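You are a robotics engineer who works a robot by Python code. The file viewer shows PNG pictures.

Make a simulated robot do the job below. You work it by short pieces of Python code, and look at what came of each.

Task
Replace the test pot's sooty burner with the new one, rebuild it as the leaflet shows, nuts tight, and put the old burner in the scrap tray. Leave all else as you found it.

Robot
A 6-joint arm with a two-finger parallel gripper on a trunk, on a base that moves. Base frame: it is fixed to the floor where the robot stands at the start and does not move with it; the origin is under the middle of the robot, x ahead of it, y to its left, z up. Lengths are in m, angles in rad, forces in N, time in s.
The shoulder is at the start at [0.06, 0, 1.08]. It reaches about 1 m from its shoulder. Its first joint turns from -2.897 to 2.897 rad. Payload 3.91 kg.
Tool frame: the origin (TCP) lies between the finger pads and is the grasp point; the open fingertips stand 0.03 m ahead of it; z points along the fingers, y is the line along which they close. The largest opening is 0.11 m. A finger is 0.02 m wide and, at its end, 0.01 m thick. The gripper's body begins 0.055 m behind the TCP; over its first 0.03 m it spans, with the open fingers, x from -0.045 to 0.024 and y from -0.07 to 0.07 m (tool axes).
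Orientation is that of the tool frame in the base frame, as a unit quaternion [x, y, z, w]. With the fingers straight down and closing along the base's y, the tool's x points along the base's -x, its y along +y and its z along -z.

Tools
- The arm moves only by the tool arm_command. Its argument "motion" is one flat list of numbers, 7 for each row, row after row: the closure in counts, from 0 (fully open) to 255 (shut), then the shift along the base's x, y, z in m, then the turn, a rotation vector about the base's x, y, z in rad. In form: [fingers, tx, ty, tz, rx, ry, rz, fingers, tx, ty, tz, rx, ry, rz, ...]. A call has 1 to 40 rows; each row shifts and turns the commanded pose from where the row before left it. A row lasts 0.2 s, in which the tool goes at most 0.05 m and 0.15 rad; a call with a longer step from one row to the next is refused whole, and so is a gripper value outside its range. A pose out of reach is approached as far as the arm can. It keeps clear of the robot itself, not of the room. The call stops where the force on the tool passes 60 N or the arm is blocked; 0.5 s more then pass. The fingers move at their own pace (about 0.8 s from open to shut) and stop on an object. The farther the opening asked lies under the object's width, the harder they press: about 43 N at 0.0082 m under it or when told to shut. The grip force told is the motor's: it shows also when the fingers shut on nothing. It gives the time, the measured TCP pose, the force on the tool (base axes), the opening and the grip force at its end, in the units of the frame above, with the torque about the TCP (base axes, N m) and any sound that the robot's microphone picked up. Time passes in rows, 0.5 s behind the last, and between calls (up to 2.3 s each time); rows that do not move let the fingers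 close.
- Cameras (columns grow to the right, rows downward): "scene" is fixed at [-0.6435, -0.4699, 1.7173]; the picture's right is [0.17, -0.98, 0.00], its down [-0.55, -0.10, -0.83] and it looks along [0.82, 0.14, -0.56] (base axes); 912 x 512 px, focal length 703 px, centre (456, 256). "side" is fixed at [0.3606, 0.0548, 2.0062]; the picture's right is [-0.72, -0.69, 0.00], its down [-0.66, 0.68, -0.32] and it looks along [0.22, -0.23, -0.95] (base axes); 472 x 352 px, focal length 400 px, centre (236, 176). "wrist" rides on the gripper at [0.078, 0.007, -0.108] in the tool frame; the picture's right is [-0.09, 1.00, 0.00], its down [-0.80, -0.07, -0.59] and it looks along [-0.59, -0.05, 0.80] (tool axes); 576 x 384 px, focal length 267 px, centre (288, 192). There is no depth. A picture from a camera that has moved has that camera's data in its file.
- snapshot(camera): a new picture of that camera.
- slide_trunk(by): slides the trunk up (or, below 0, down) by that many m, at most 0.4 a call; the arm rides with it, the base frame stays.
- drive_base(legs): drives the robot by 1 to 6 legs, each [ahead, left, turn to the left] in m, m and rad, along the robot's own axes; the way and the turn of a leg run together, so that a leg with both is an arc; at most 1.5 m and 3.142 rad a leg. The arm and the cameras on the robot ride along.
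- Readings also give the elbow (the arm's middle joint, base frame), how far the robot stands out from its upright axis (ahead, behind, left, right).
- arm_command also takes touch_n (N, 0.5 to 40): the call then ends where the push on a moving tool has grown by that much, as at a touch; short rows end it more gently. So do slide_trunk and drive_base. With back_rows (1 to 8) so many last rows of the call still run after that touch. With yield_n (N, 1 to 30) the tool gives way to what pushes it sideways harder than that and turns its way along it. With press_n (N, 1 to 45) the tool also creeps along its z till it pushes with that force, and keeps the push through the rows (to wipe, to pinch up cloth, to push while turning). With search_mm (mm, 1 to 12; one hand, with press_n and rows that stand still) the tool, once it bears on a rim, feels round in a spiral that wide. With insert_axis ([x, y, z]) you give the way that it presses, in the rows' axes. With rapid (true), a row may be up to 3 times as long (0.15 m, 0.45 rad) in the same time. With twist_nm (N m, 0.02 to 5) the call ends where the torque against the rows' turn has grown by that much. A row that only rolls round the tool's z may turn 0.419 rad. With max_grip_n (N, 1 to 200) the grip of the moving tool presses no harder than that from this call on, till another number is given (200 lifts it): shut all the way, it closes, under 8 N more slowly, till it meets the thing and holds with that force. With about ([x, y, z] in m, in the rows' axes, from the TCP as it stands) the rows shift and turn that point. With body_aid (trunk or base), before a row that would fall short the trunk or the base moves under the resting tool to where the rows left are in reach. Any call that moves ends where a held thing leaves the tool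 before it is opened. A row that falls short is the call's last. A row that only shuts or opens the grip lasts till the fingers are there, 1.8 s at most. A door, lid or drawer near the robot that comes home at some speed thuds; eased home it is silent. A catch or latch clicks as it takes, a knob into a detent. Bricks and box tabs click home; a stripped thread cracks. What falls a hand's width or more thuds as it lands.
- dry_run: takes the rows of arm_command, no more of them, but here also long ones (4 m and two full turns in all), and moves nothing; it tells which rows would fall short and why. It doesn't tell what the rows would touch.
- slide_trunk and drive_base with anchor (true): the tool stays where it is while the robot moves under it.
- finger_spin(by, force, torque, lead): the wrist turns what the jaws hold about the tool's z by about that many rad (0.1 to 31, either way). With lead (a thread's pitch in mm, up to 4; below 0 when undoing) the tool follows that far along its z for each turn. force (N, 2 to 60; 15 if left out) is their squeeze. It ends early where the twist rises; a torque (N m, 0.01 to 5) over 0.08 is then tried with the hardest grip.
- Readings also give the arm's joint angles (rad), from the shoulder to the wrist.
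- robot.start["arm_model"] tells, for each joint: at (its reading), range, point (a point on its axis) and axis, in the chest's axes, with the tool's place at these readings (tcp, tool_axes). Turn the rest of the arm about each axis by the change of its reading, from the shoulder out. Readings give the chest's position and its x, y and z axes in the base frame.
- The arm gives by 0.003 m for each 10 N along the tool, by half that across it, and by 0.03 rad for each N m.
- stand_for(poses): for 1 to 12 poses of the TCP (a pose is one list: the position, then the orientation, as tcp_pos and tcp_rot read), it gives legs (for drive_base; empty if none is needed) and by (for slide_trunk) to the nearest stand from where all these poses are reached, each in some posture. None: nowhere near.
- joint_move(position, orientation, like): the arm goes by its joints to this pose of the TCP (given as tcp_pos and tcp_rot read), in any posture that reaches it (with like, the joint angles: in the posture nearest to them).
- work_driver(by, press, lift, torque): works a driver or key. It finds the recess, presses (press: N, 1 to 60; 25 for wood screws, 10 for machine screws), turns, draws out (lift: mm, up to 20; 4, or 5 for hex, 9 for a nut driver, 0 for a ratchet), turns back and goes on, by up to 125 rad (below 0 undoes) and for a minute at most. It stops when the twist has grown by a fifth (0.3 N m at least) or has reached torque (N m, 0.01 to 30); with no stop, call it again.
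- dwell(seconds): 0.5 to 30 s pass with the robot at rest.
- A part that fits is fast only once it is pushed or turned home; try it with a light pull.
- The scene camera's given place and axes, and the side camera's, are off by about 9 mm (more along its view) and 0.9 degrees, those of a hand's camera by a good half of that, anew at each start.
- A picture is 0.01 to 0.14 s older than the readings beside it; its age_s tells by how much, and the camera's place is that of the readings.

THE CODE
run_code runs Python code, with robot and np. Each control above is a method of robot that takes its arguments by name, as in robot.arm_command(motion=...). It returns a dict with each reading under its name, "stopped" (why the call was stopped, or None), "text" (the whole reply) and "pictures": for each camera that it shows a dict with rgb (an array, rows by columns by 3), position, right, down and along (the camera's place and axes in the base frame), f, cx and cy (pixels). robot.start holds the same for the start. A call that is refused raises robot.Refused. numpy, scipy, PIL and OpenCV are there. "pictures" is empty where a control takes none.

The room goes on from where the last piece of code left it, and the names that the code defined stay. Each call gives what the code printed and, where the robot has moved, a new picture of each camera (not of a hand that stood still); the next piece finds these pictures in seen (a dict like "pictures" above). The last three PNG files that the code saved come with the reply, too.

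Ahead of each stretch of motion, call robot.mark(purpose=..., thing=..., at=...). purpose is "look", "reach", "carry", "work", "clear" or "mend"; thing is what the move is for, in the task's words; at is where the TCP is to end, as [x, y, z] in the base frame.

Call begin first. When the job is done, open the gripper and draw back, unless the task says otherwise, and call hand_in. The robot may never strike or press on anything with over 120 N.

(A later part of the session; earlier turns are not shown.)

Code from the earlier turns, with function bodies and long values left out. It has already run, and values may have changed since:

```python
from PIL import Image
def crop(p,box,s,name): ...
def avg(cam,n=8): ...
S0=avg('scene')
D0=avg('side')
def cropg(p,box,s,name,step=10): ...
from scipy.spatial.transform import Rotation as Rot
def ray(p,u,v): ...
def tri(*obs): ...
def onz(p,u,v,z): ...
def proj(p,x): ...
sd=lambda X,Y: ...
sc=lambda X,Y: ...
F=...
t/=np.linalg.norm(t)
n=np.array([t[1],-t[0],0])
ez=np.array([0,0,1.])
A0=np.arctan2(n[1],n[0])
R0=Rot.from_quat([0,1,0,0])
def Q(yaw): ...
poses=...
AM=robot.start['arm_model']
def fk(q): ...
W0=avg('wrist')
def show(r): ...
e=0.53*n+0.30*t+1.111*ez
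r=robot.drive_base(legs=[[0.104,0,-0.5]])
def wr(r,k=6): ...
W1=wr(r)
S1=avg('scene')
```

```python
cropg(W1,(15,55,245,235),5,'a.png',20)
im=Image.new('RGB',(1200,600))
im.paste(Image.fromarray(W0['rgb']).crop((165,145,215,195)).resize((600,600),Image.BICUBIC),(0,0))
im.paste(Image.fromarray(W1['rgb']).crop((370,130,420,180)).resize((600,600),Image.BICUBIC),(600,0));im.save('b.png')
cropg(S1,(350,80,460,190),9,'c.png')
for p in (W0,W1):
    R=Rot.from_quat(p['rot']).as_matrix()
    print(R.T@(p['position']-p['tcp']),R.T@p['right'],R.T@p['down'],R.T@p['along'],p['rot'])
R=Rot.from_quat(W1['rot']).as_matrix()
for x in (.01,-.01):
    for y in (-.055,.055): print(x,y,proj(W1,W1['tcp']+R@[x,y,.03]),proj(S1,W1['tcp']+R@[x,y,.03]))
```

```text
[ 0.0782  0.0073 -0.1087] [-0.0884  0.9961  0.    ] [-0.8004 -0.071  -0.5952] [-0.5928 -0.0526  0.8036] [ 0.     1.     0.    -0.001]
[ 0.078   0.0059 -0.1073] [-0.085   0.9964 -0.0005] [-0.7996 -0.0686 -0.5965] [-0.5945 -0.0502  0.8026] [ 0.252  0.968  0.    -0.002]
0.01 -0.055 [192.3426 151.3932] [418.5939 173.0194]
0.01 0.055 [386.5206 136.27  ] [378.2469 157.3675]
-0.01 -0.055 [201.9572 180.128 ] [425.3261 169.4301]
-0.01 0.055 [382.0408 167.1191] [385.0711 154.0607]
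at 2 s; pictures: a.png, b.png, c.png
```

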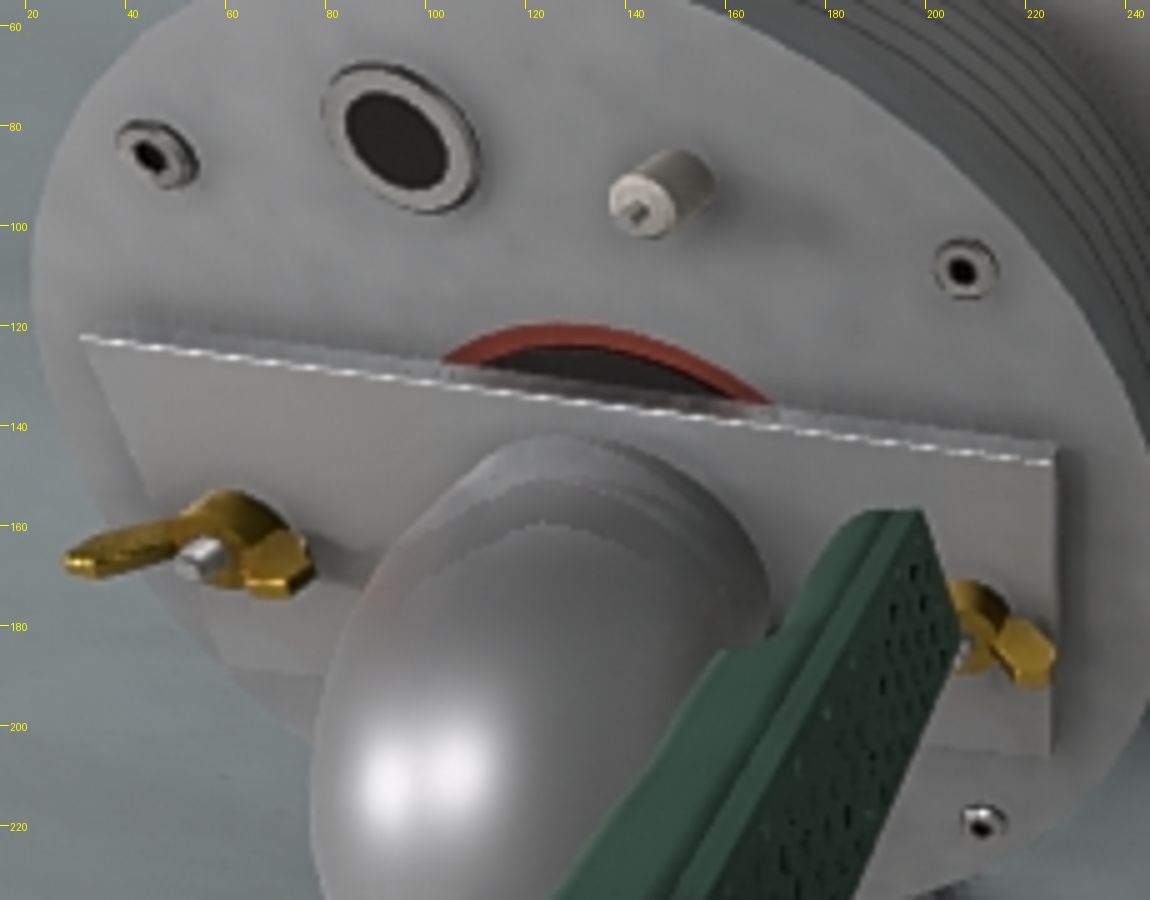

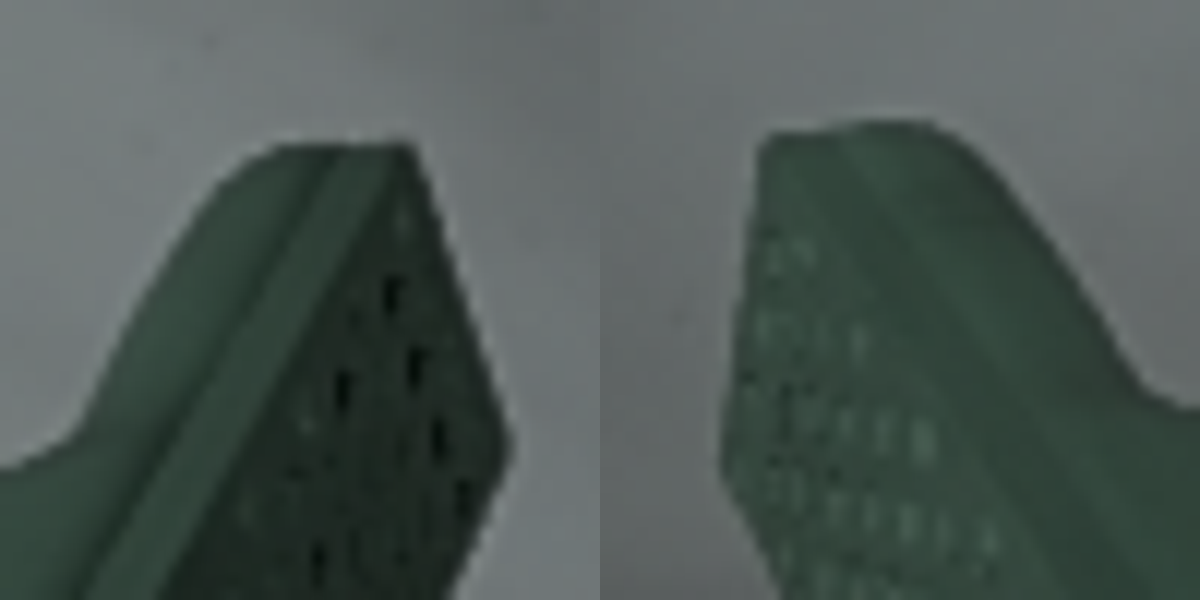

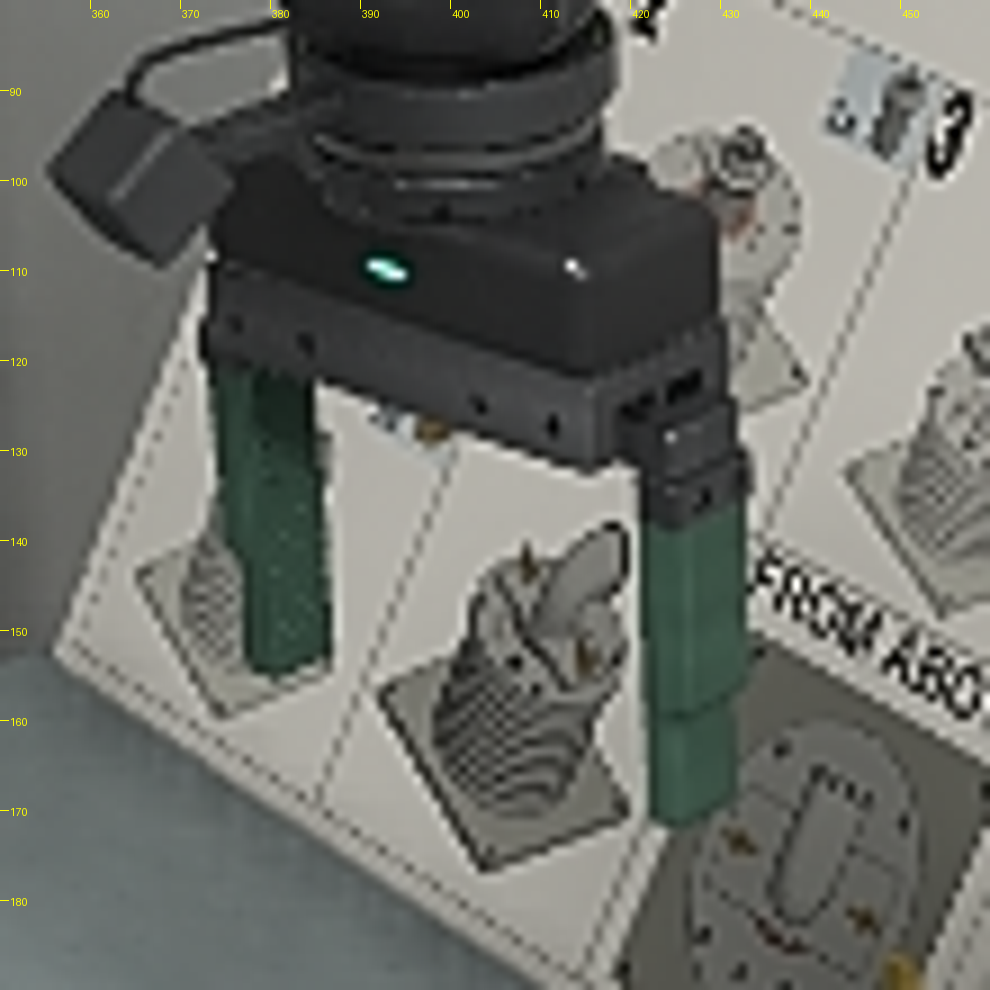

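```python
from scipy.optimize import least_squares
# nominal camera in tool
cT=np.array([0.078,0.007,-0.108])
def camR(p): 
    M=np.array([p['right'],p['down'],p['along']]).T;U,_,V=np.linalg.svd(M);return U@V
RcT=Rot.from_matrix([Rot.from_quat(p['rot']).as_matrix().T@camR(p) for p in (W0,W1)]).mean().as_matrix()
def toolpose(p):
    R=camR(p)@RcT.T;return p['position']-R@cT,R
views={'S':S0,'D':D0,'W0':W0,'W1':W1}
OBS=[]
for k,(a,b) in F.items():
    if k.startswith('tray') : continue
    s=1.0 if k.startswith('tab') else 0.5
    OBS+= [('S',k,*a,s),('D',k,*b,s)]
w=lambda X,Y:(15+X/5,55+Y/5)
for k,uv in dict(lFR=w(150,156),glass=w(396,140),ign=w(641,207),lFL=w(962,271),lBL=w(982,827),pFR=w(80,337),pFL=w(1056,462),pBL=w(1050,756),studR=w(193,566),bFL=(281.5,40.3),bBL=(264,194),baseFL=(292.5,30.5),bFR=(58,3)).items(): OBS.append(('W1',k,*uv,0.6))
for k,uv in dict(bFL=(112.7,142.3),bBL=(77,230.5),baseFL=(126,139)).items(): OBS.append(('W0',k,*uv,0.6))
# tool-fixed: x,z of screws, y1,y2, pad half width, half gap
def toolpts(g):
    sx,sz,y1,y2,pw,hg=g
    return dict(s0=[sx,-y2,sz],s1=[sx,-y1,sz],s2=[sx,y1,sz],s3=[sx,y2,sz],a=[pw,-hg,.03],b=[-pw,-hg,.03],c=[pw,hg,.03],d=[-pw,hg,.03])
TOBS=[('W1','W1',k,*uv,0.5) for k,uv in dict(s0=(135,267),s1=(202,263),s2=(374.5,253),s3=(449,248.3),a=(199.3,156.7),b=(207.7,182.3),c=(383.5,141),d=(380,169.2)).items()]
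TOBS+=[('S','W1',k,350+X/9,80+Y/9,0.5) for k,(X,Y) in dict(s0=(552,426),s1=(480,404),s2=(306,342),s3=(237,324),c=(272,680),d=(332,652)).items()]
TOBS+=[('S','W0',k,190+X/8,80+Y/8,0.5) for k,(X,Y) in dict(s0=(563,458),s1=(479,453),s2=(272,436),c=(259,762),d=(288,733)).items()]
def corr(p,e):
    R=camR(p);q=dict(p);q['position']=p['position']+R@e[:3]
    R=R@Rot.from_rotvec(e[3:6]).as_matrix();q['right'],q['down'],q['along']=R.T;return q
EXTRA=[]
def BA(verbose=True,k1s=1e-4):
    global E,PT,G,K1
    names=sorted({o[1] for o in OBS})
    x0=[np.zeros(19),[0.024,-0.062,0.027,0.05,0.009,0.055]]
    for k in names:
        ob=[(views[o[0]],o[2],o[3]) for o in OBS if o[1]==k]
        x0.append(tri(*ob)[0] if len(ob)>1 else onz(*ob[0],1.0))
    x0=np.concatenate(x0)
    def un(x): return dict(S=x[:6],D=x[6:12],W=x[12:18]),x[18],x[19:25],dict(zip(names,x[25:].reshape(-1,3)))
    def res(x,lab=False):
        E,k1,g,P=un(x);V={k:corr(v,E[k[0]]) for k,v in views.items()};r=[];L=[]
        def pr(v,X):
            u=proj(V[v],X)
            if v[0]=='W':
                c=np.array([288,192.]);d=(u-c);u=c+d*(1+k1*(d@d)/267.3**2)
            return u
        for v,k,a,b,s in OBS: r.append((pr(v,P[k])-(a,b))/s);L.append((v,k))
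        T=toolpts(g)
        for v,wv,k,a,b,s in TOBS:
            o,R=toolpose(views[wv]);X=T[k] if isinstance(k,str) else k(g)
            r.append((pr(v,o+R@X)-(a,b))/s);L.append((v,wv,k))
        for c,m in (('S',1),('D',1),('W',.55)): r.append(E[c]/(m*np.array([.006,.006,.012,.01,.01,.01])));L.append(c)
        r.append([k1/k1s,(g[5]-.055)/.0007,(g[4]-.0095)/.001]);L.append('g')
        for grp in (['lFL','lFR','lBR','lBL'],['bFL','bFR','bBR','bBL'],['pFL','pFR','pBR','pBL'],['studL','studR']):
            z=np.array([P[k][2] for k in grp]);r.append((z-z.mean())/.0002);L.append(grp)
        cl=(P['lFL']+P['lBR'])/2
        for a,b in (('lFR','lBL'),('bFL','bBR'),('bFR','bBL'),('studL','studR')): r.append(((P[a]+P[b])/2-cl)[:2]/.0002);L.append((a,b))
        for f in EXTRA: r.append(f(P));L.append('extra')
        return list(zip(L,r)) if lab else np.concatenate(r)
    s=least_squares(res,x0,x_scale=0.01,loss='soft_l1',f_scale=2)
    E,K1,G,PT=un(s.x);sg=un(np.sqrt(np.diag(np.linalg.inv(s.jac.T@s.jac))))
    print('cost',s.cost,len(s.fun)-len(s.x),E,K1,G,sg[0]['W'])
    if verbose:
        for k in names: print(k,PT[k],sg[3][k])
    for l,r_ in res(s.x,True):
        if np.abs(r_).max()>2: print('res',l,r_)
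BA(False,0.1);BA()
```

```text
cost 17.69451692117076 98 {'S': array([-0.0025,  0.0002, -0.0032, -0.0038, -0.0017,  0.0059]), 'D': array([-0.001 , -0.0046, -0.0009,  0.0102, -0.0005, -0.0024]), 'W': array([-0.0017, -0.0011, -0.0087,  0.0004, -0.0027,  0.0006])} 0.0017234424851311893 [ 0.0229 -0.0635  0.0251  0.0457  0.0096  0.0555] [0.0002 0.0005 0.0011 0.0025 0.0018 0.0014]
cost 17.750481252119663 98 {'S': array([-0.0027,  0.0005, -0.0031, -0.0036, -0.0016,  0.0058]), 'D': array([-0.0012, -0.0046, -0.0011,  0.0102, -0.0003, -0.0021]), 'W': array([-0.0017, -0.0012, -0.0086,  0.0001, -0.0025,  0.0006])} 6.515619928439574e-07 [ 0.023  -0.0634  0.0251  0.0456  0.0096  0.0555] [0.0002 0.0004 0.0011 0.0024 0.0016 0.0013]
bBL [ 0.7198 -0.2811  0.8688] [0.001  0.001  0.0013]
bBR [ 0.5538 -0.4628  0.8688] [0.001  0.001  0.0013]
bFL [ 0.5528 -0.1282  0.8688] [0.0008 0.0006 0.0013]
bFR [ 0.3869 -0.3098  0.8688] [0.0008 0.0008 0.0013]
baseBR [ 0.5551 -0.4788  0.8653] [0.0021 0.0013 0.0023]
baseFL [ 0.5526 -0.1118  0.8637] [0.0009 0.0006 0.0017]
baseFR [ 0.3702 -0.3106  0.8662] [0.0016 0.001  0.0021]
glass [ 0.481  -0.2627  0.9954] [0.0006 0.0008 0.0013]
ign [ 0.5115 -0.2289  1.0109] [0.0006 0.0008 0.0014]
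lBL [ 0.6476 -0.291   0.9937] [0.0009 0.0009 0.0011]
lBR [ 0.5572 -0.3895  0.9937] [0.001  0.0009 0.0011]
lFL [ 0.5494 -0.2014  0.9937] [0.0007 0.0006 0.0011]
lFR [ 0.459  -0.2999  0.9938] [0.0007 0.0008 0.0011]
newtop [ 0.7356 -0.4721  0.9701] [0.0023 0.0015 0.0022]
pBL [ 0.6359 -0.2567  1.0029] [0.001  0.001  0.0012]
pBR [ 0.5219 -0.3808  1.0029] [0.0014 0.0011 0.0012]
pFL [ 0.5839 -0.2085  1.003 ] [0.0007 0.0007 0.0012]
pFR [ 0.4706 -0.3331  1.0029] [0.0007 0.0009 0.0012]
studL [ 0.5992 -0.245   1.0167] [0.001  0.0008 0.0012]
studR [ 0.5074 -0.3458  1.0167] [0.0007 0.0009 0.0011]
tabBR [ 0.4323 -0.9359  0.8601] [0.0043 0.0033 0.0043]
tabFL [0.7942 0.3644 0.8529] [0.0049 0.0034 0.005 ]
at 2 s; pictures: none, as the robot has not moved
```

```python
C=(PT['studL']+PT['studR'])/2;C[2]=0
tt=(PT['studL']-PT['studR'])+(PT['lFL']-PT['lFR'])+(PT['bFL']-PT['bFR'])+(PT['bBL']-PT['bBR']);tt[2]=0
t=tt/np.linalg.norm(tt);n=np.array([t[1],-t[0],0]);A0=np.arctan2(n[1],n[0]);print(C,t,n,A0)
L=lambda x:np.array([(x-C)@n,(x-C)@t,x[2]])
Wd=lambda a,b,z:C+a*n+b*t+z*ez
cS=lambda p:corr(p,E['S']);cD=lambda p:corr(p,E['D']);cW=lambda p:corr(p,E['W'])
S,D,W=cS(S0),cD(D0),cW(W1)
for nm,ob in dict(Rout=[(W,*w(80,566)),(D,*sd(651,611)),(S,*sc(617,350))],Rin=[(W,*w(275,588)),(D,*sd(562,617)),(S,*sc(562,319))],Lout=[(W,*w(1033,680)),(D,*sd(202,636)),(S,*sc(348,186))],Lin=[(D,*sd(292,630)),(S,*sc(397,215))]).items():
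    x,e=tri(*ob);print(nm,L(x),e)
from PIL import ImageDraw
def over(p,box,s,name,curves,ret=False):
    im=Image.fromarray(p['rgb']).crop(box);im=im.resize((int(im.width*s),int(im.height*s)),Image.BICUBIC);d=ImageDraw.Draw(im)
    for c in curves:
        for u in (proj(p,np.atleast_2d(c))-box[:2])*s: d.ellipse([u[0]-1,u[1]-1,u[0]+1,u[1]+1],fill=(255,0,255))
    if ret: return im
    im.save(name)
def circ(c,r,a=None,b=None,k=40):
    a=n if a is None else a;b=t if b is None else b
    th=np.linspace(0,2*np.pi,k,endpoint=False)[:,None];return c+r*(np.cos(th)*a+np.sin(th)*b)
nb=PT['newtop'].copy();print(L(nb));nb[2]=0
cur=[circ(Wd(0,0,1.003),.03),circ(Wd(.07,0,1.058),.03,t,ez),circ(nb+.970*ez,.023),circ(nb+.95*ez,.04),circ(nb+.86*ez,.03),circ(Wd(0,-.068,1.003),.008,k=16),circ(Wd(0,.068,1.003),.008,k=16),circ(Wd(0,0,.992),.106,k=90)]
over(S,(400,150,600,270),6,'a.png',cur);over(D,(215,75,335,215),7,'b.png',cur);over(W,(15,55,245,285),4.5,'c.png',cur)
```

```text
[ 0.5533 -0.2954  0.    ] [0.6745 0.7382 0.    ] [ 0.7382 -0.6745  0.    ] -0.740337331808156
Rout [-0.0006 -0.0847  1.022 ] [0.001, 0.0011, 0.0006]
Rin [-0.0003 -0.0518  1.0208] [0.0005, 0.0006, 0.0002]
Lout [0.0001 0.0845 1.0212] [0.0006, 0.0001, 0.0004]
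Lin [-0.0006  0.0506  1.0224] [0.0004, 0.0004]
[ 0.2538 -0.0075  0.9701]
at 2 s; pictures: a.png, b.png, c.png
```

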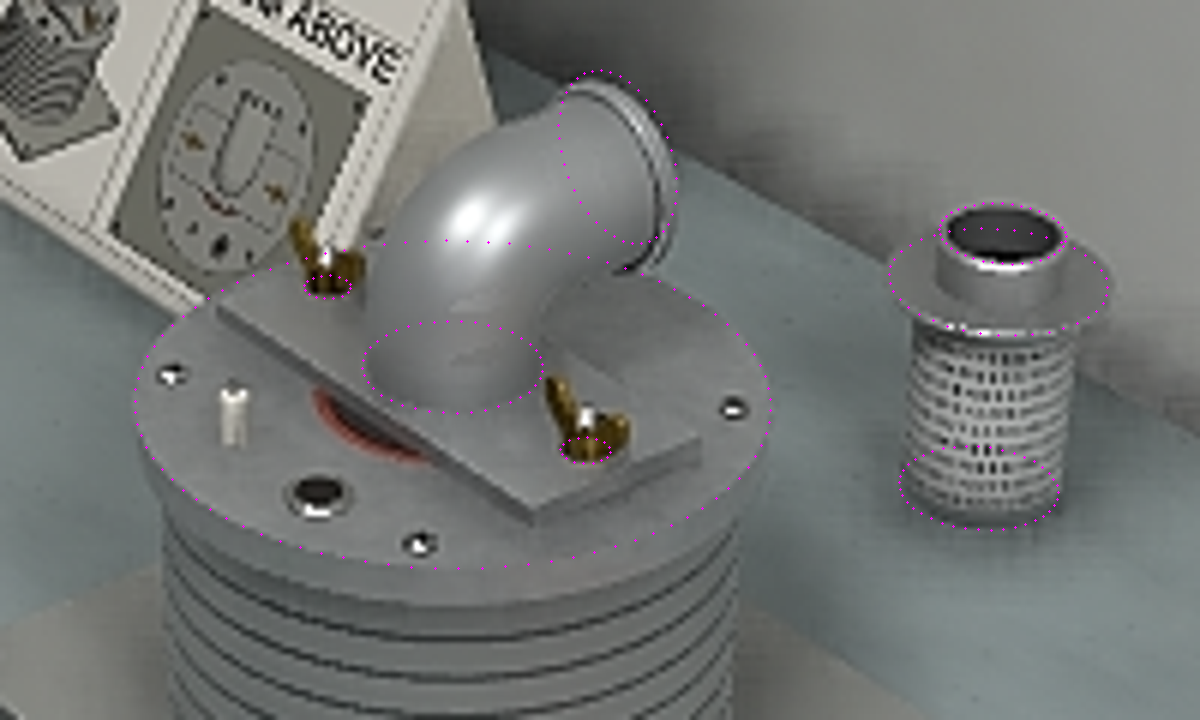

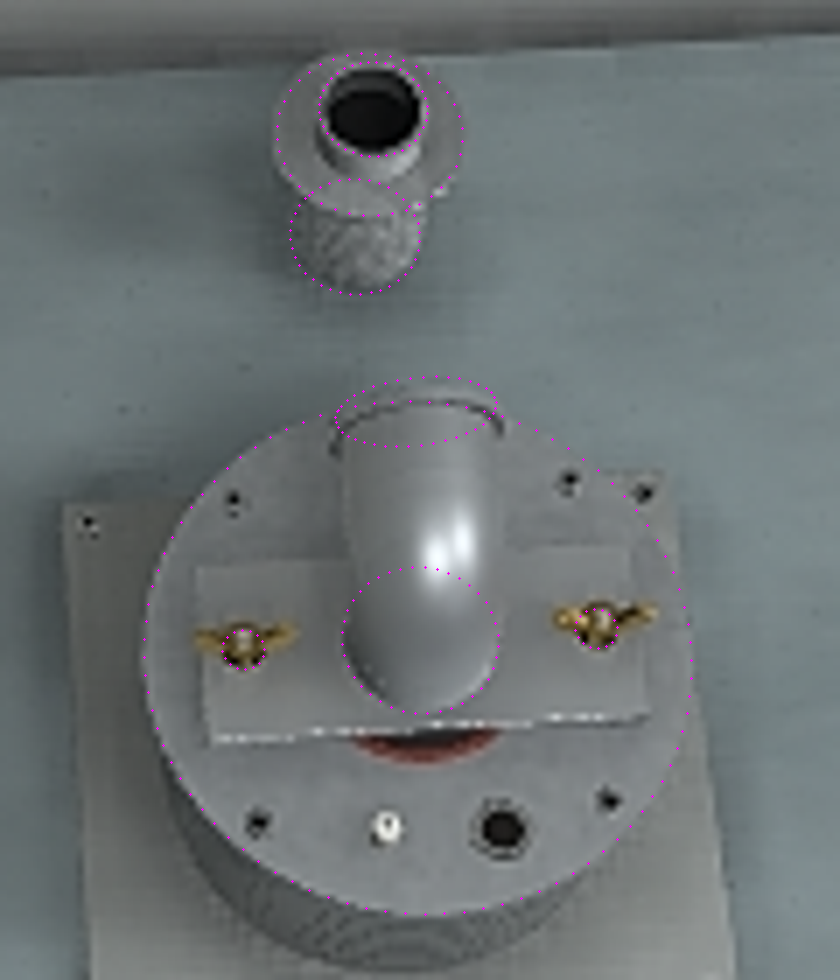

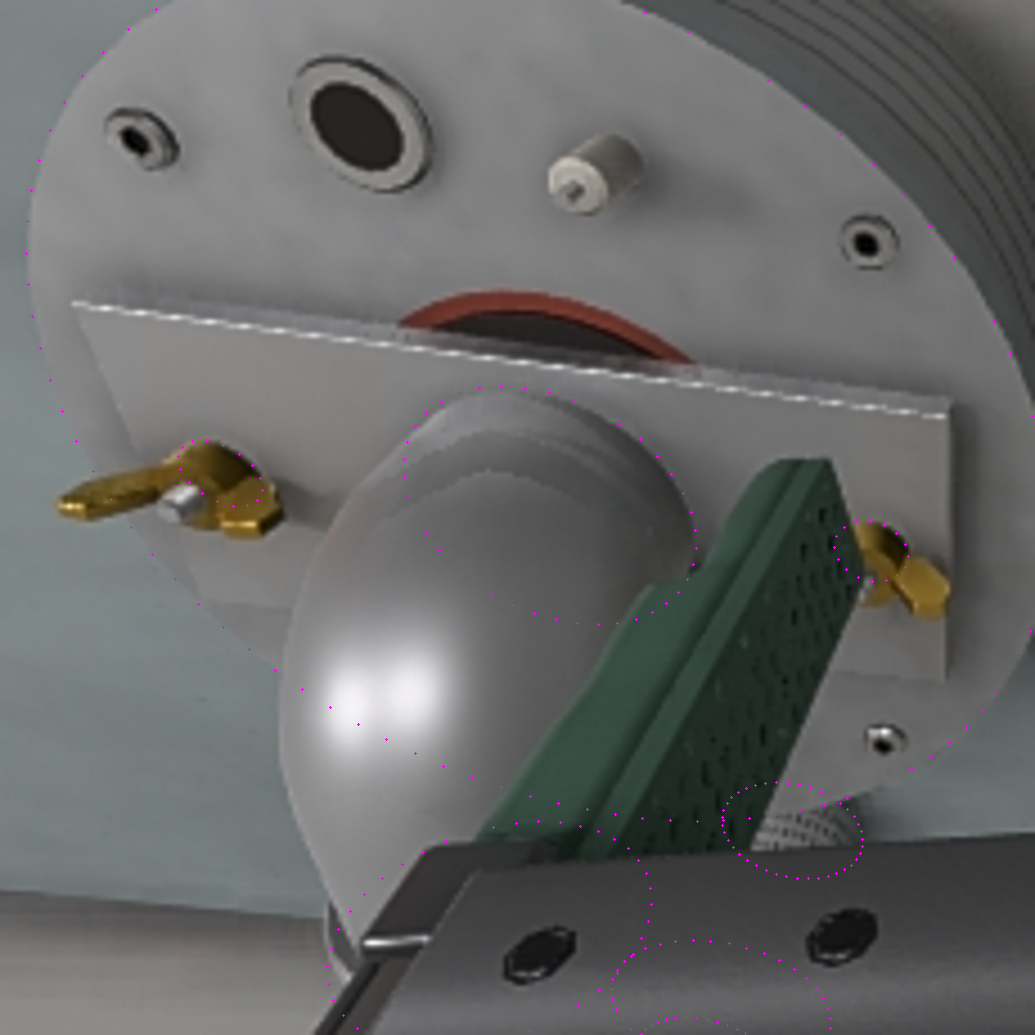

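```python
def cnt(wd): return float(np.clip(255*(1-wd/0.11),0,255))
def yawof(R): 
    x=-R[:,0];return np.arctan2(x[1],x[0])
st=dict(r=r,g=0.0)
o,R=toolpose(W1);st['p']=(o+W1['tcp'])/2;st['yaw']=yawof(R)
LOG=[]
def meas(r):
    p=np.array(r['tcp_pos']);R=Rot.from_quat(r['tcp_rot']).as_matrix();return p,R
def rep(r):
    p,R=meas(r);f=np.array(r['ft_force']);s=''
    if 'wrist' in r['pictures']:
        o,Rc=toolpose(r['pictures']['wrist']);s=' cam %s tilt %s'%(L(o),np.array([Rc[:,2]@n,Rc[:,2]@t]))
    print('t%.1f'%r['time'],r['stopped'],'cmd',L(st['p']),'tcp',L(p),s,'yaw %.3f'%(yawof(R)-A0),'F(n,t,z)',np.round([f@n,f@t,f[2]],1),'T',r['wrist_torque'],'w',r['grip_width'],r['gripper_force'],'q7',r['joint angles'][6],{k:v for k,v in r.items() if k not in robot.start})
def send(rows,quiet=False,**kw):
    rows=np.array(rows,float).reshape(-1,7)
    r=robot.arm_command(motion=rows.ravel().tolist(),**kw)
    st['r']=r;st['g']=rows[-1,0];st['p']=st['p']+rows[:,1:4].sum(0);st['yaw']+=rows[:,6].sum()
    if r['stopped'] or any(k in kw for k in('press_n','yield_n')):
        p,R=meas(r);st['p']=p;y=yawof(R);y0=st['yaw']-rows[:,6].sum()/2;st['yaw']=y+2*np.pi*np.round((y0-y)/2/np.pi)
    LOG.append(r['text'])
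    if not quiet: rep(r)
    return r
def path(pts,yaw=None,wd=None,v=0.04,rad=0.04,yspan=(0,1),gat=0,p0=None,y0=None,nmin=2,wmax=0.145):
    p0=st['p'] if p0 is None else p0;y0=st['yaw'] if y0 is None else y0
    P=[np.array(p0)]+[np.array(x) for x in pts];cur=[P[0]]
    for a,b,c in zip(P,P[1:],P[2:]):
        la,lc=np.linalg.norm(a-b),np.linalg.norm(c-b);s=b+(a-b)*min(rad/la,.5);e=b+(c-b)*min(rad/lc,.5)
        cur+=[(1-u)**2*s+2*u*(1-u)*b+u*u*e for u in np.linspace(0,1,12)]
    cur=np.array(cur+[P[-1]]);s=np.r_[0,np.cumsum(np.linalg.norm(np.diff(cur,axis=0),axis=1)+1e-9)];s/=s[-1]
    dy=0 if yaw is None else yaw-y0
    for N in range(nmin,200):
        k=np.arange(N);vel=np.minimum(np.minimum(k+.7,N-k-.3)/2.5,1);u=np.r_[0,np.cumsum(vel)]/vel.sum()
        X=np.stack([np.interp(u,s,cur[:,i]) for i in range(3)],1);Y=dy*np.clip((u-yspan[0])/(yspan[1]-yspan[0]),0,1)
        d=np.diff(X,axis=0);dY=np.diff(Y)
        if np.linalg.norm(d,axis=1).max()<=v and np.abs(dY).max()<=wmax: break
    g=[st['g'] if (wd is None or u[i]<gat) else cnt(wd) for i in range(N)]
    return [[g[i],*d[i],0,0,dY[i]] for i in range(N)]
def still(k,g=None): return [[st['g'] if g is None else g,0,0,0,0,0,0]]*k
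def dry(rows): print(len(rows),robot.dry_run(motion=np.array(rows,float).ravel().tolist())['text'])
def mark(pu,th,at): robot.mark(purpose=pu,thing=th,at=[float(x) for x in at])
YA=A0-np.pi/2;YB=A0+np.pi/2
rows=path([Wd(0,.068,1.10),Wd(0,.068,1.068)],YA,0.026)
dry(rows);mark('reach','left wing nut',Wd(0,.068,1.036))
r=send(rows);W2=wr(r);S2=avg('scene')
cropg(W2,(200,80,380,240),6,'a.png');cropg(S2,(400,100,530,240),7,'b.png')
```

```text
15 every row is in reach
t6.1 None cmd [-0.     0.068  1.068] tcp [-0.0015  0.0676  1.0687]  yaw -1.572 F(n,t,z) [-0.3  0.4  0.1] T [0.01, 0.02, -0.01] w 0.0257 0.0 q7 2.039 {"joints allow a turn about the tool's z of": [0.873, -5.061]}
at 6 s; pictures: scene, wrist, side, a.png, b.png
```

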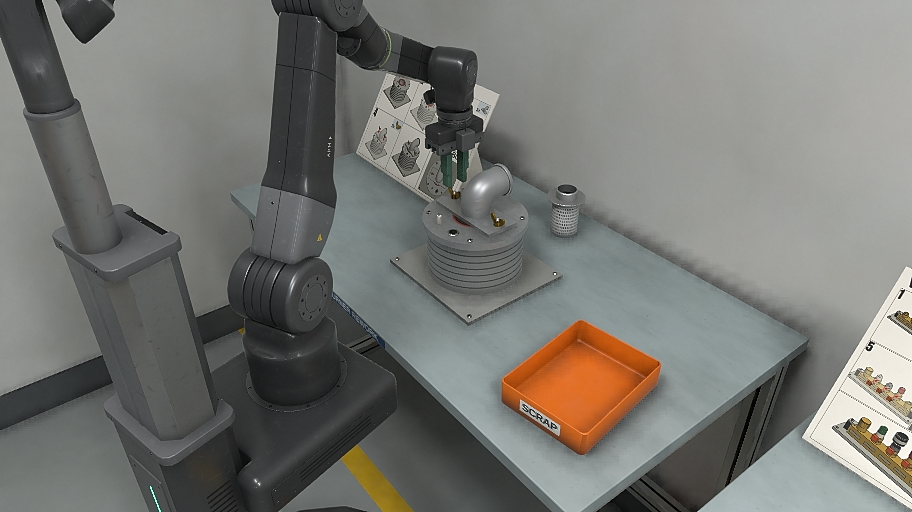

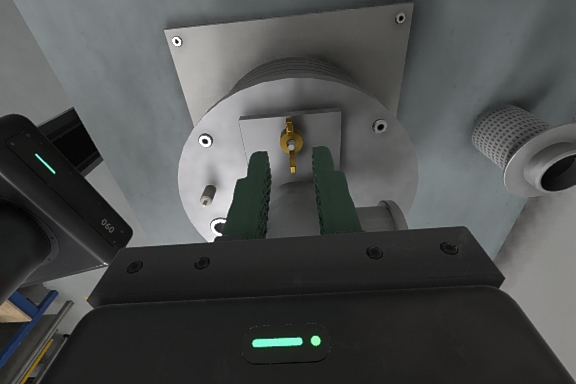

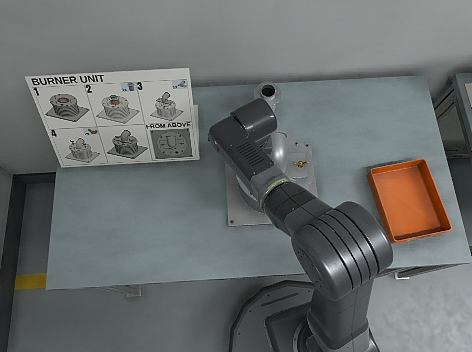

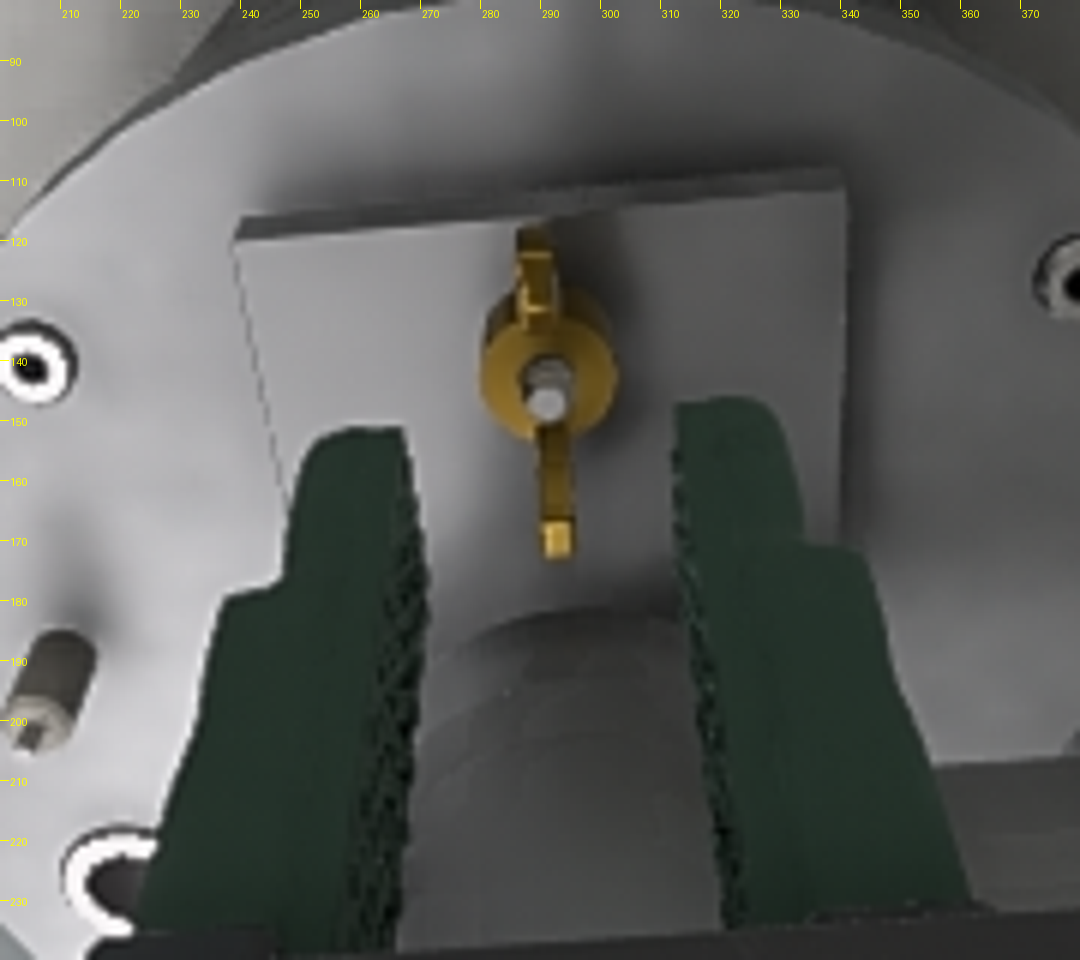

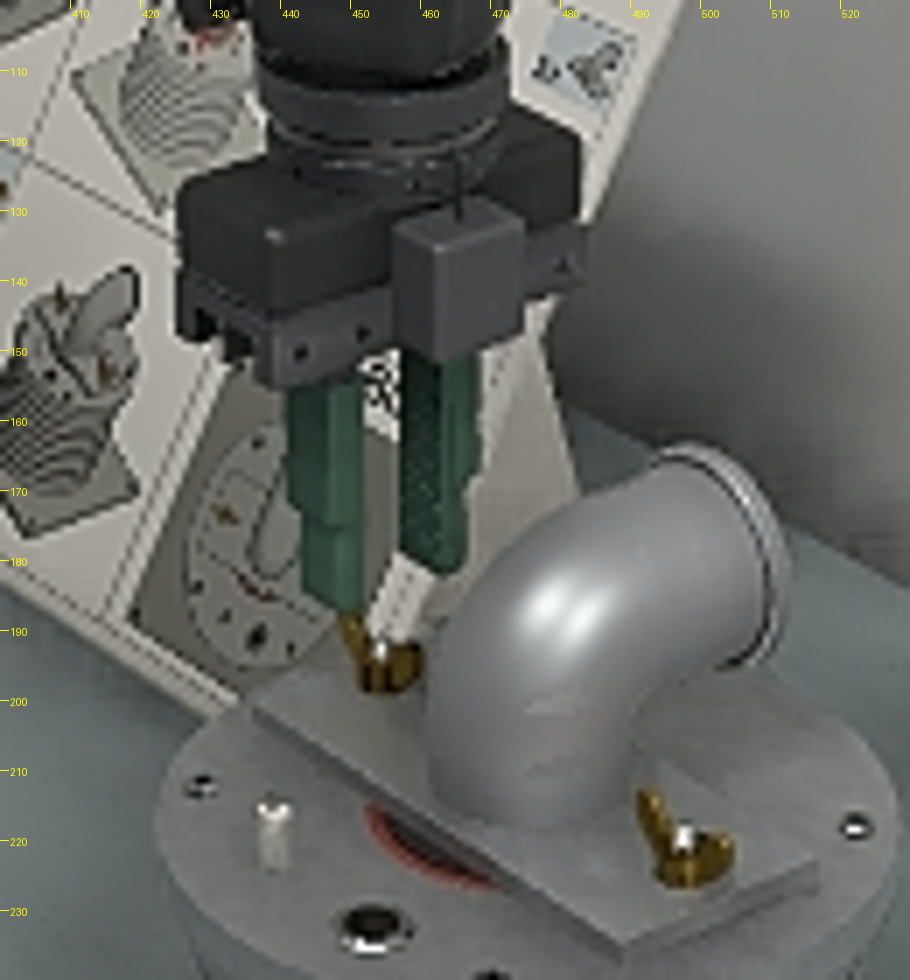

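```python
def blob(p,u,v,rr=4):
    g=p['rgb'].astype(float).mean(2)
    for it in range(3):
        y,x=np.mgrid[int(v)-rr:int(v)+rr+1,int(u)-rr:int(u)+rr+1];a=g[y,x];m=(x+.5-u)**2+(y+.5-v)**2<=rr*rr
        lo=a[m].min();hi=np.percentile(a[m],75);w_=np.clip((lo+.6*(hi-lo))-a,0,None)*m
        u,v=(w_*(x+.5)).sum()/w_.sum(),(w_*(y+.5)).sum()/w_.sum()
    return u,v
views['W2']=W2
w2=lambda X,Y:(200+X/6,80+Y/6)
d=dict(lFL=blob(W2,205.3,141.3),lBL=blob(W2,380,127),bFL=blob(W2,177,41.5,3),bBL=blob(W2,400.5,19,3),studL=w2(547,402),pFL=w2(233,240),pBL=w2(848,189),ign=w2(32,735))
print(d)
for k,uv in d.items(): OBS.append(('W2',k,*uv,0.5));print(k,proj(cW(W2),PT[k])-uv)
TOBS+=[('W2','W2',lambda g:[g[4],-(g[5]-.055+.01295),.03],*w2(402,427),.5),('W2','W2',lambda g:[g[4],(g[5]-.055+.01295),.03],*w2(675,403),.5)]
BA(False)
for k in ['studL','studR','pFL','pBL','pFR','lFL','bFL']: print(k,L(PT[k]))
o,R=toolpose(W2);print(L(o),R[:,2]@n,R[:,2]@t,yawof(R)-A0);print(r['text'])
```

```text
{'lFL': (np.float64(205.14301067564662), np.float64(141.45489718420865)), 'lBL': (np.float64(380.6892593780057), np.float64(127.25171529336325)), 'bFL': (np.float64(176.74906110283163), np.float64(41.58149031296573)), 'bBL': (np.float64(401.0968315883119), np.float64(18.34465886539383)), 'studL': (291.1666666666667, 147.0), 'pFL': (238.83333333333334, 120.0), 'pBL': (341.33333333333337, 111.5), 'ign': (205.33333333333334, 202.5)}
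lFL [ 2.293 -0.839]
lBL [ 1.2488 -1.0724]
bFL [2.0308 0.2585]
bBL [0.4516 0.5275]
studL [ 1.5343 -1.3346]
pFL [ 0.7485 -0.7355]
pBL [ 0.189  -0.1958]
ign [ 0.597  -1.0444]
cost 23.79071636201468 118 {'S': array([-0.0029, -0.001 , -0.0011, -0.0039, -0.0019,  0.0047]), 'D': array([-0.0012, -0.0041, -0.0008,  0.0103, -0.0006, -0.003 ]), 'W': array([-0.0018, -0.0014, -0.0094, -0.0011, -0.0017,  0.0007])} -9.111211983078111e-07 [ 0.0237 -0.0642  0.025   0.0455  0.0096  0.0558] [0.0002 0.0003 0.0006 0.0019 0.0013 0.0013]
studL [-0.0011  0.0682  1.0181]
studR [-0.0006 -0.0673  1.0181]
pFL [-0.0365  0.0849  1.0039]
pBL [0.0347 0.0846 1.0038]
pFR [-0.0362 -0.0831  1.0039]
lFL [-0.0674  0.0671  0.9953]
bFL [-0.1142  0.1236  0.8704]
[-0.0012  0.0675  1.0691] -0.005080634586956275 0.005580022098413815 -1.5723885198379097
time: 6.1
tcp_pos: [0.5978, -0.2445, 1.0687]
tcp_rot: [0.915, 0.403, 0.001, -0.003]
ft_force: [0.0, 0.5, 0.1]
wrist_torque: [0.01, 0.02, -0.01]
grip_width: 0.0257
gripper_force: 0.0
joint angles: [-0.237, 0.532, 0.0, 1.482, 0.005, 1.127, 2.039]
elbow: [0.3195, -0.1024, 1.4759]
joints allow a turn about the tool's z of: [0.873, -5.061]
trunk travel left (down, up): [-0.495, 0.045]
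robot x, y, heading: [0.0986, -0.0308, -0.509]
stands out: [0.602, 0.28, 0.28, 0.28]
chest position: [0.1008, -0.0263, 1.0795]
chest axes: [[0.8738, -0.4862, -0.0009], [0.4862, 0.8738, -0.0003], [0.001, -0.0002, 1.0]]
at 6 s; pictures: none, as the robot has not moved
```

```python
def now():
    p=robot.snapshot(camera='wrist')['pictures']['wrist'];return (*toolpose(p),p)
def rep(r):
    p,R=meas(r);f=np.array(r['ft_force']);o,Rc,_=now()
    print('t%.1f'%r['time'],r['stopped'],'cmd',L(st['p']),'tcp',L(p),'cam',L(o),'tilt',np.array([Rc[:,2]@n,Rc[:,2]@t]),'yaw %.3f'%(yawof(R)-A0),'F',np.round([f@n,f@t,f[2]],1),'T',r['wrist_torque'],'w',r['grip_width'],r['gripper_force'],'q7',r['joint angles'][6],{k:v for k,v in r.items() if k not in robot.start and not k.startswith('joints allow')})
def untilt(rows,gain=1):
    o,R,_=now();a=np.cross(R[:,2],-ez)*gain;rows=np.array(rows,float);rows[:,4:6]+=a[:2]/len(rows);return rows.tolist()
SL=PT['studL']*[1,1,0];SR=PT['studR']*[1,1,0]
st['p']=(o+np.array(r['tcp_pos']))/2
mark('reach','left wing nut',SL+1.036*ez)
r=send(untilt(path([SL+1.036*ez],v=0.012)),touch_n=6)
if not r['stopped']: r=send(still(1,255))
W3=wr(r);cropg(W3,(200,80,380,240),6,'a.png');cropg(avg('scene'),(400,100,530,240),7,'b.png')
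```

```text
t7.8 None cmd [-0.0011  0.0682  1.036 ] tcp [-0.0016  0.0654  1.0347] cam [-0.0005  0.0667  1.0358] tilt [ 0.0008 -0.0006] yaw -1.572 F [-0.4 -0.9 -0.4] T [0.02, 0.01, -0.01] w 0.0257 0.0 q7 2.044 {}
t8.6 None cmd [-0.0011  0.0682  1.036 ] tcp [-0.0019  0.0657  1.035 ] cam [-0.001   0.067   1.0361] tilt [-0.0003 -0.0013] yaw -1.572 F [-0.2 -0.3  0.2] T [0.06, 0.06, -0.01] w 0.0147 43.3 q7 2.046 {'mean force': [0.07, 0.18, -0.07]}
at 9 s; pictures: scene, wrist, side, a.png, b.png
```

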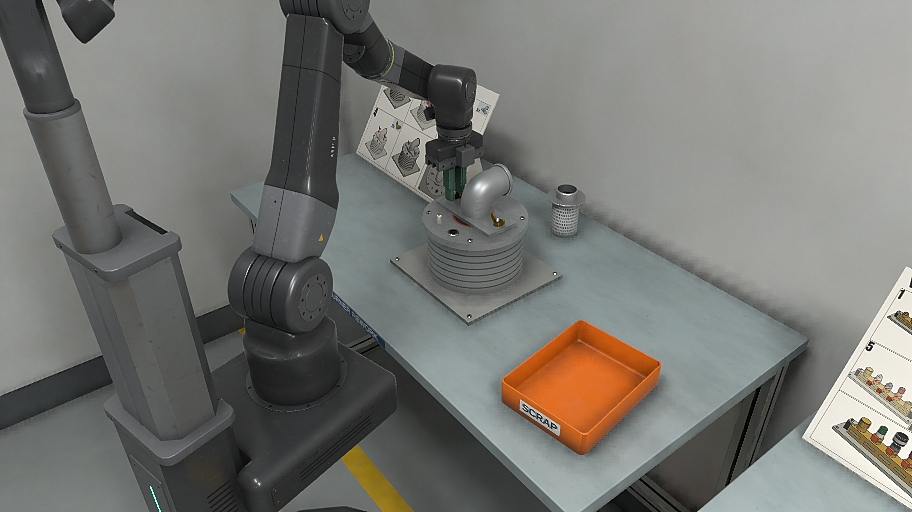

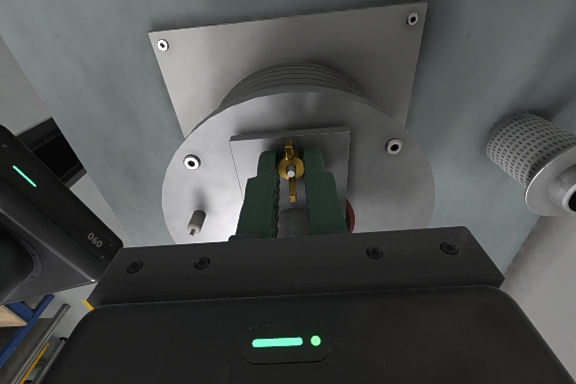

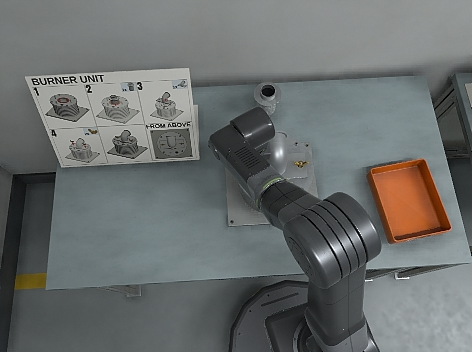

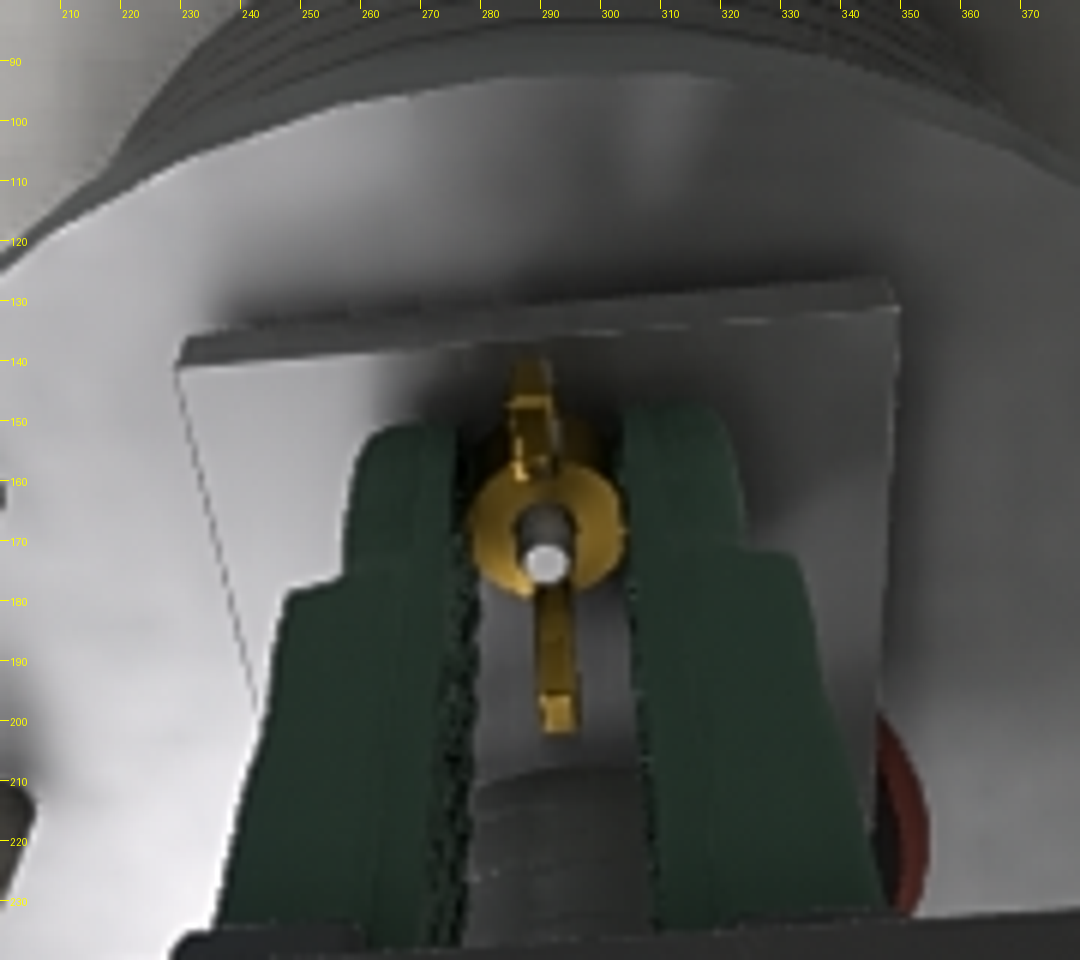

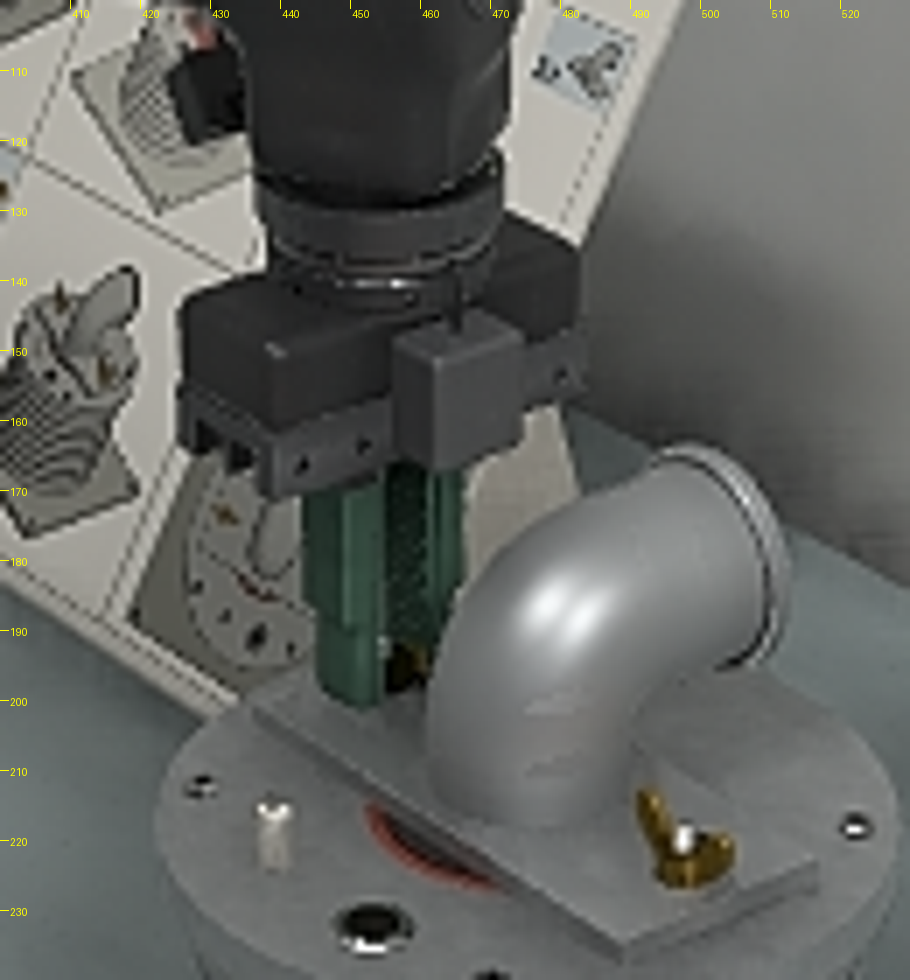

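```python
o,R=toolpose(W3);x=onz(cW(W3),*w2(546,564),1.018);print(L(x),R.T@(x-o))
def turn(a,dz,step=0.4,g=255):
    N=int(np.ceil(abs(a)/step))+1;v=np.ones(N);v[0]=v[-1]=.5;v/=v.sum()
    return [[g,0,0,dz*u,0,0,a*u] for u in v]
mark('work','left wing nut',SL+1.0365*ez)
ab=((x-o)*[1,1,0]*0.7).tolist()
try: r=send(turn(np.pi,0.0005,0.32)+still(2,255),twist_nm=2.0,about=ab)
except robot.Refused as ex: print(ex)
W4=wr(r);cropg(W4,(200,80,380,240),6,'a.png')
```

```text
[-0.0011  0.0664  1.018 ] [-0.0005 -0.0001  0.0181]
t11.2 None cmd [-0.0011  0.0682  1.0365] tcp [-0.002   0.0688  1.037 ] cam [-0.0015  0.0688  1.0364] tilt [-0.0043  0.0082] yaw 1.572 F [-0.7  5.6 -0.3] T [0.03, -0.23, -0.04] w 0.0147 42.7 q7 -1.11 {'mean force': [3.89, 4.09, -0.22]}
at 11 s; pictures: scene, wrist, side, a.png
```

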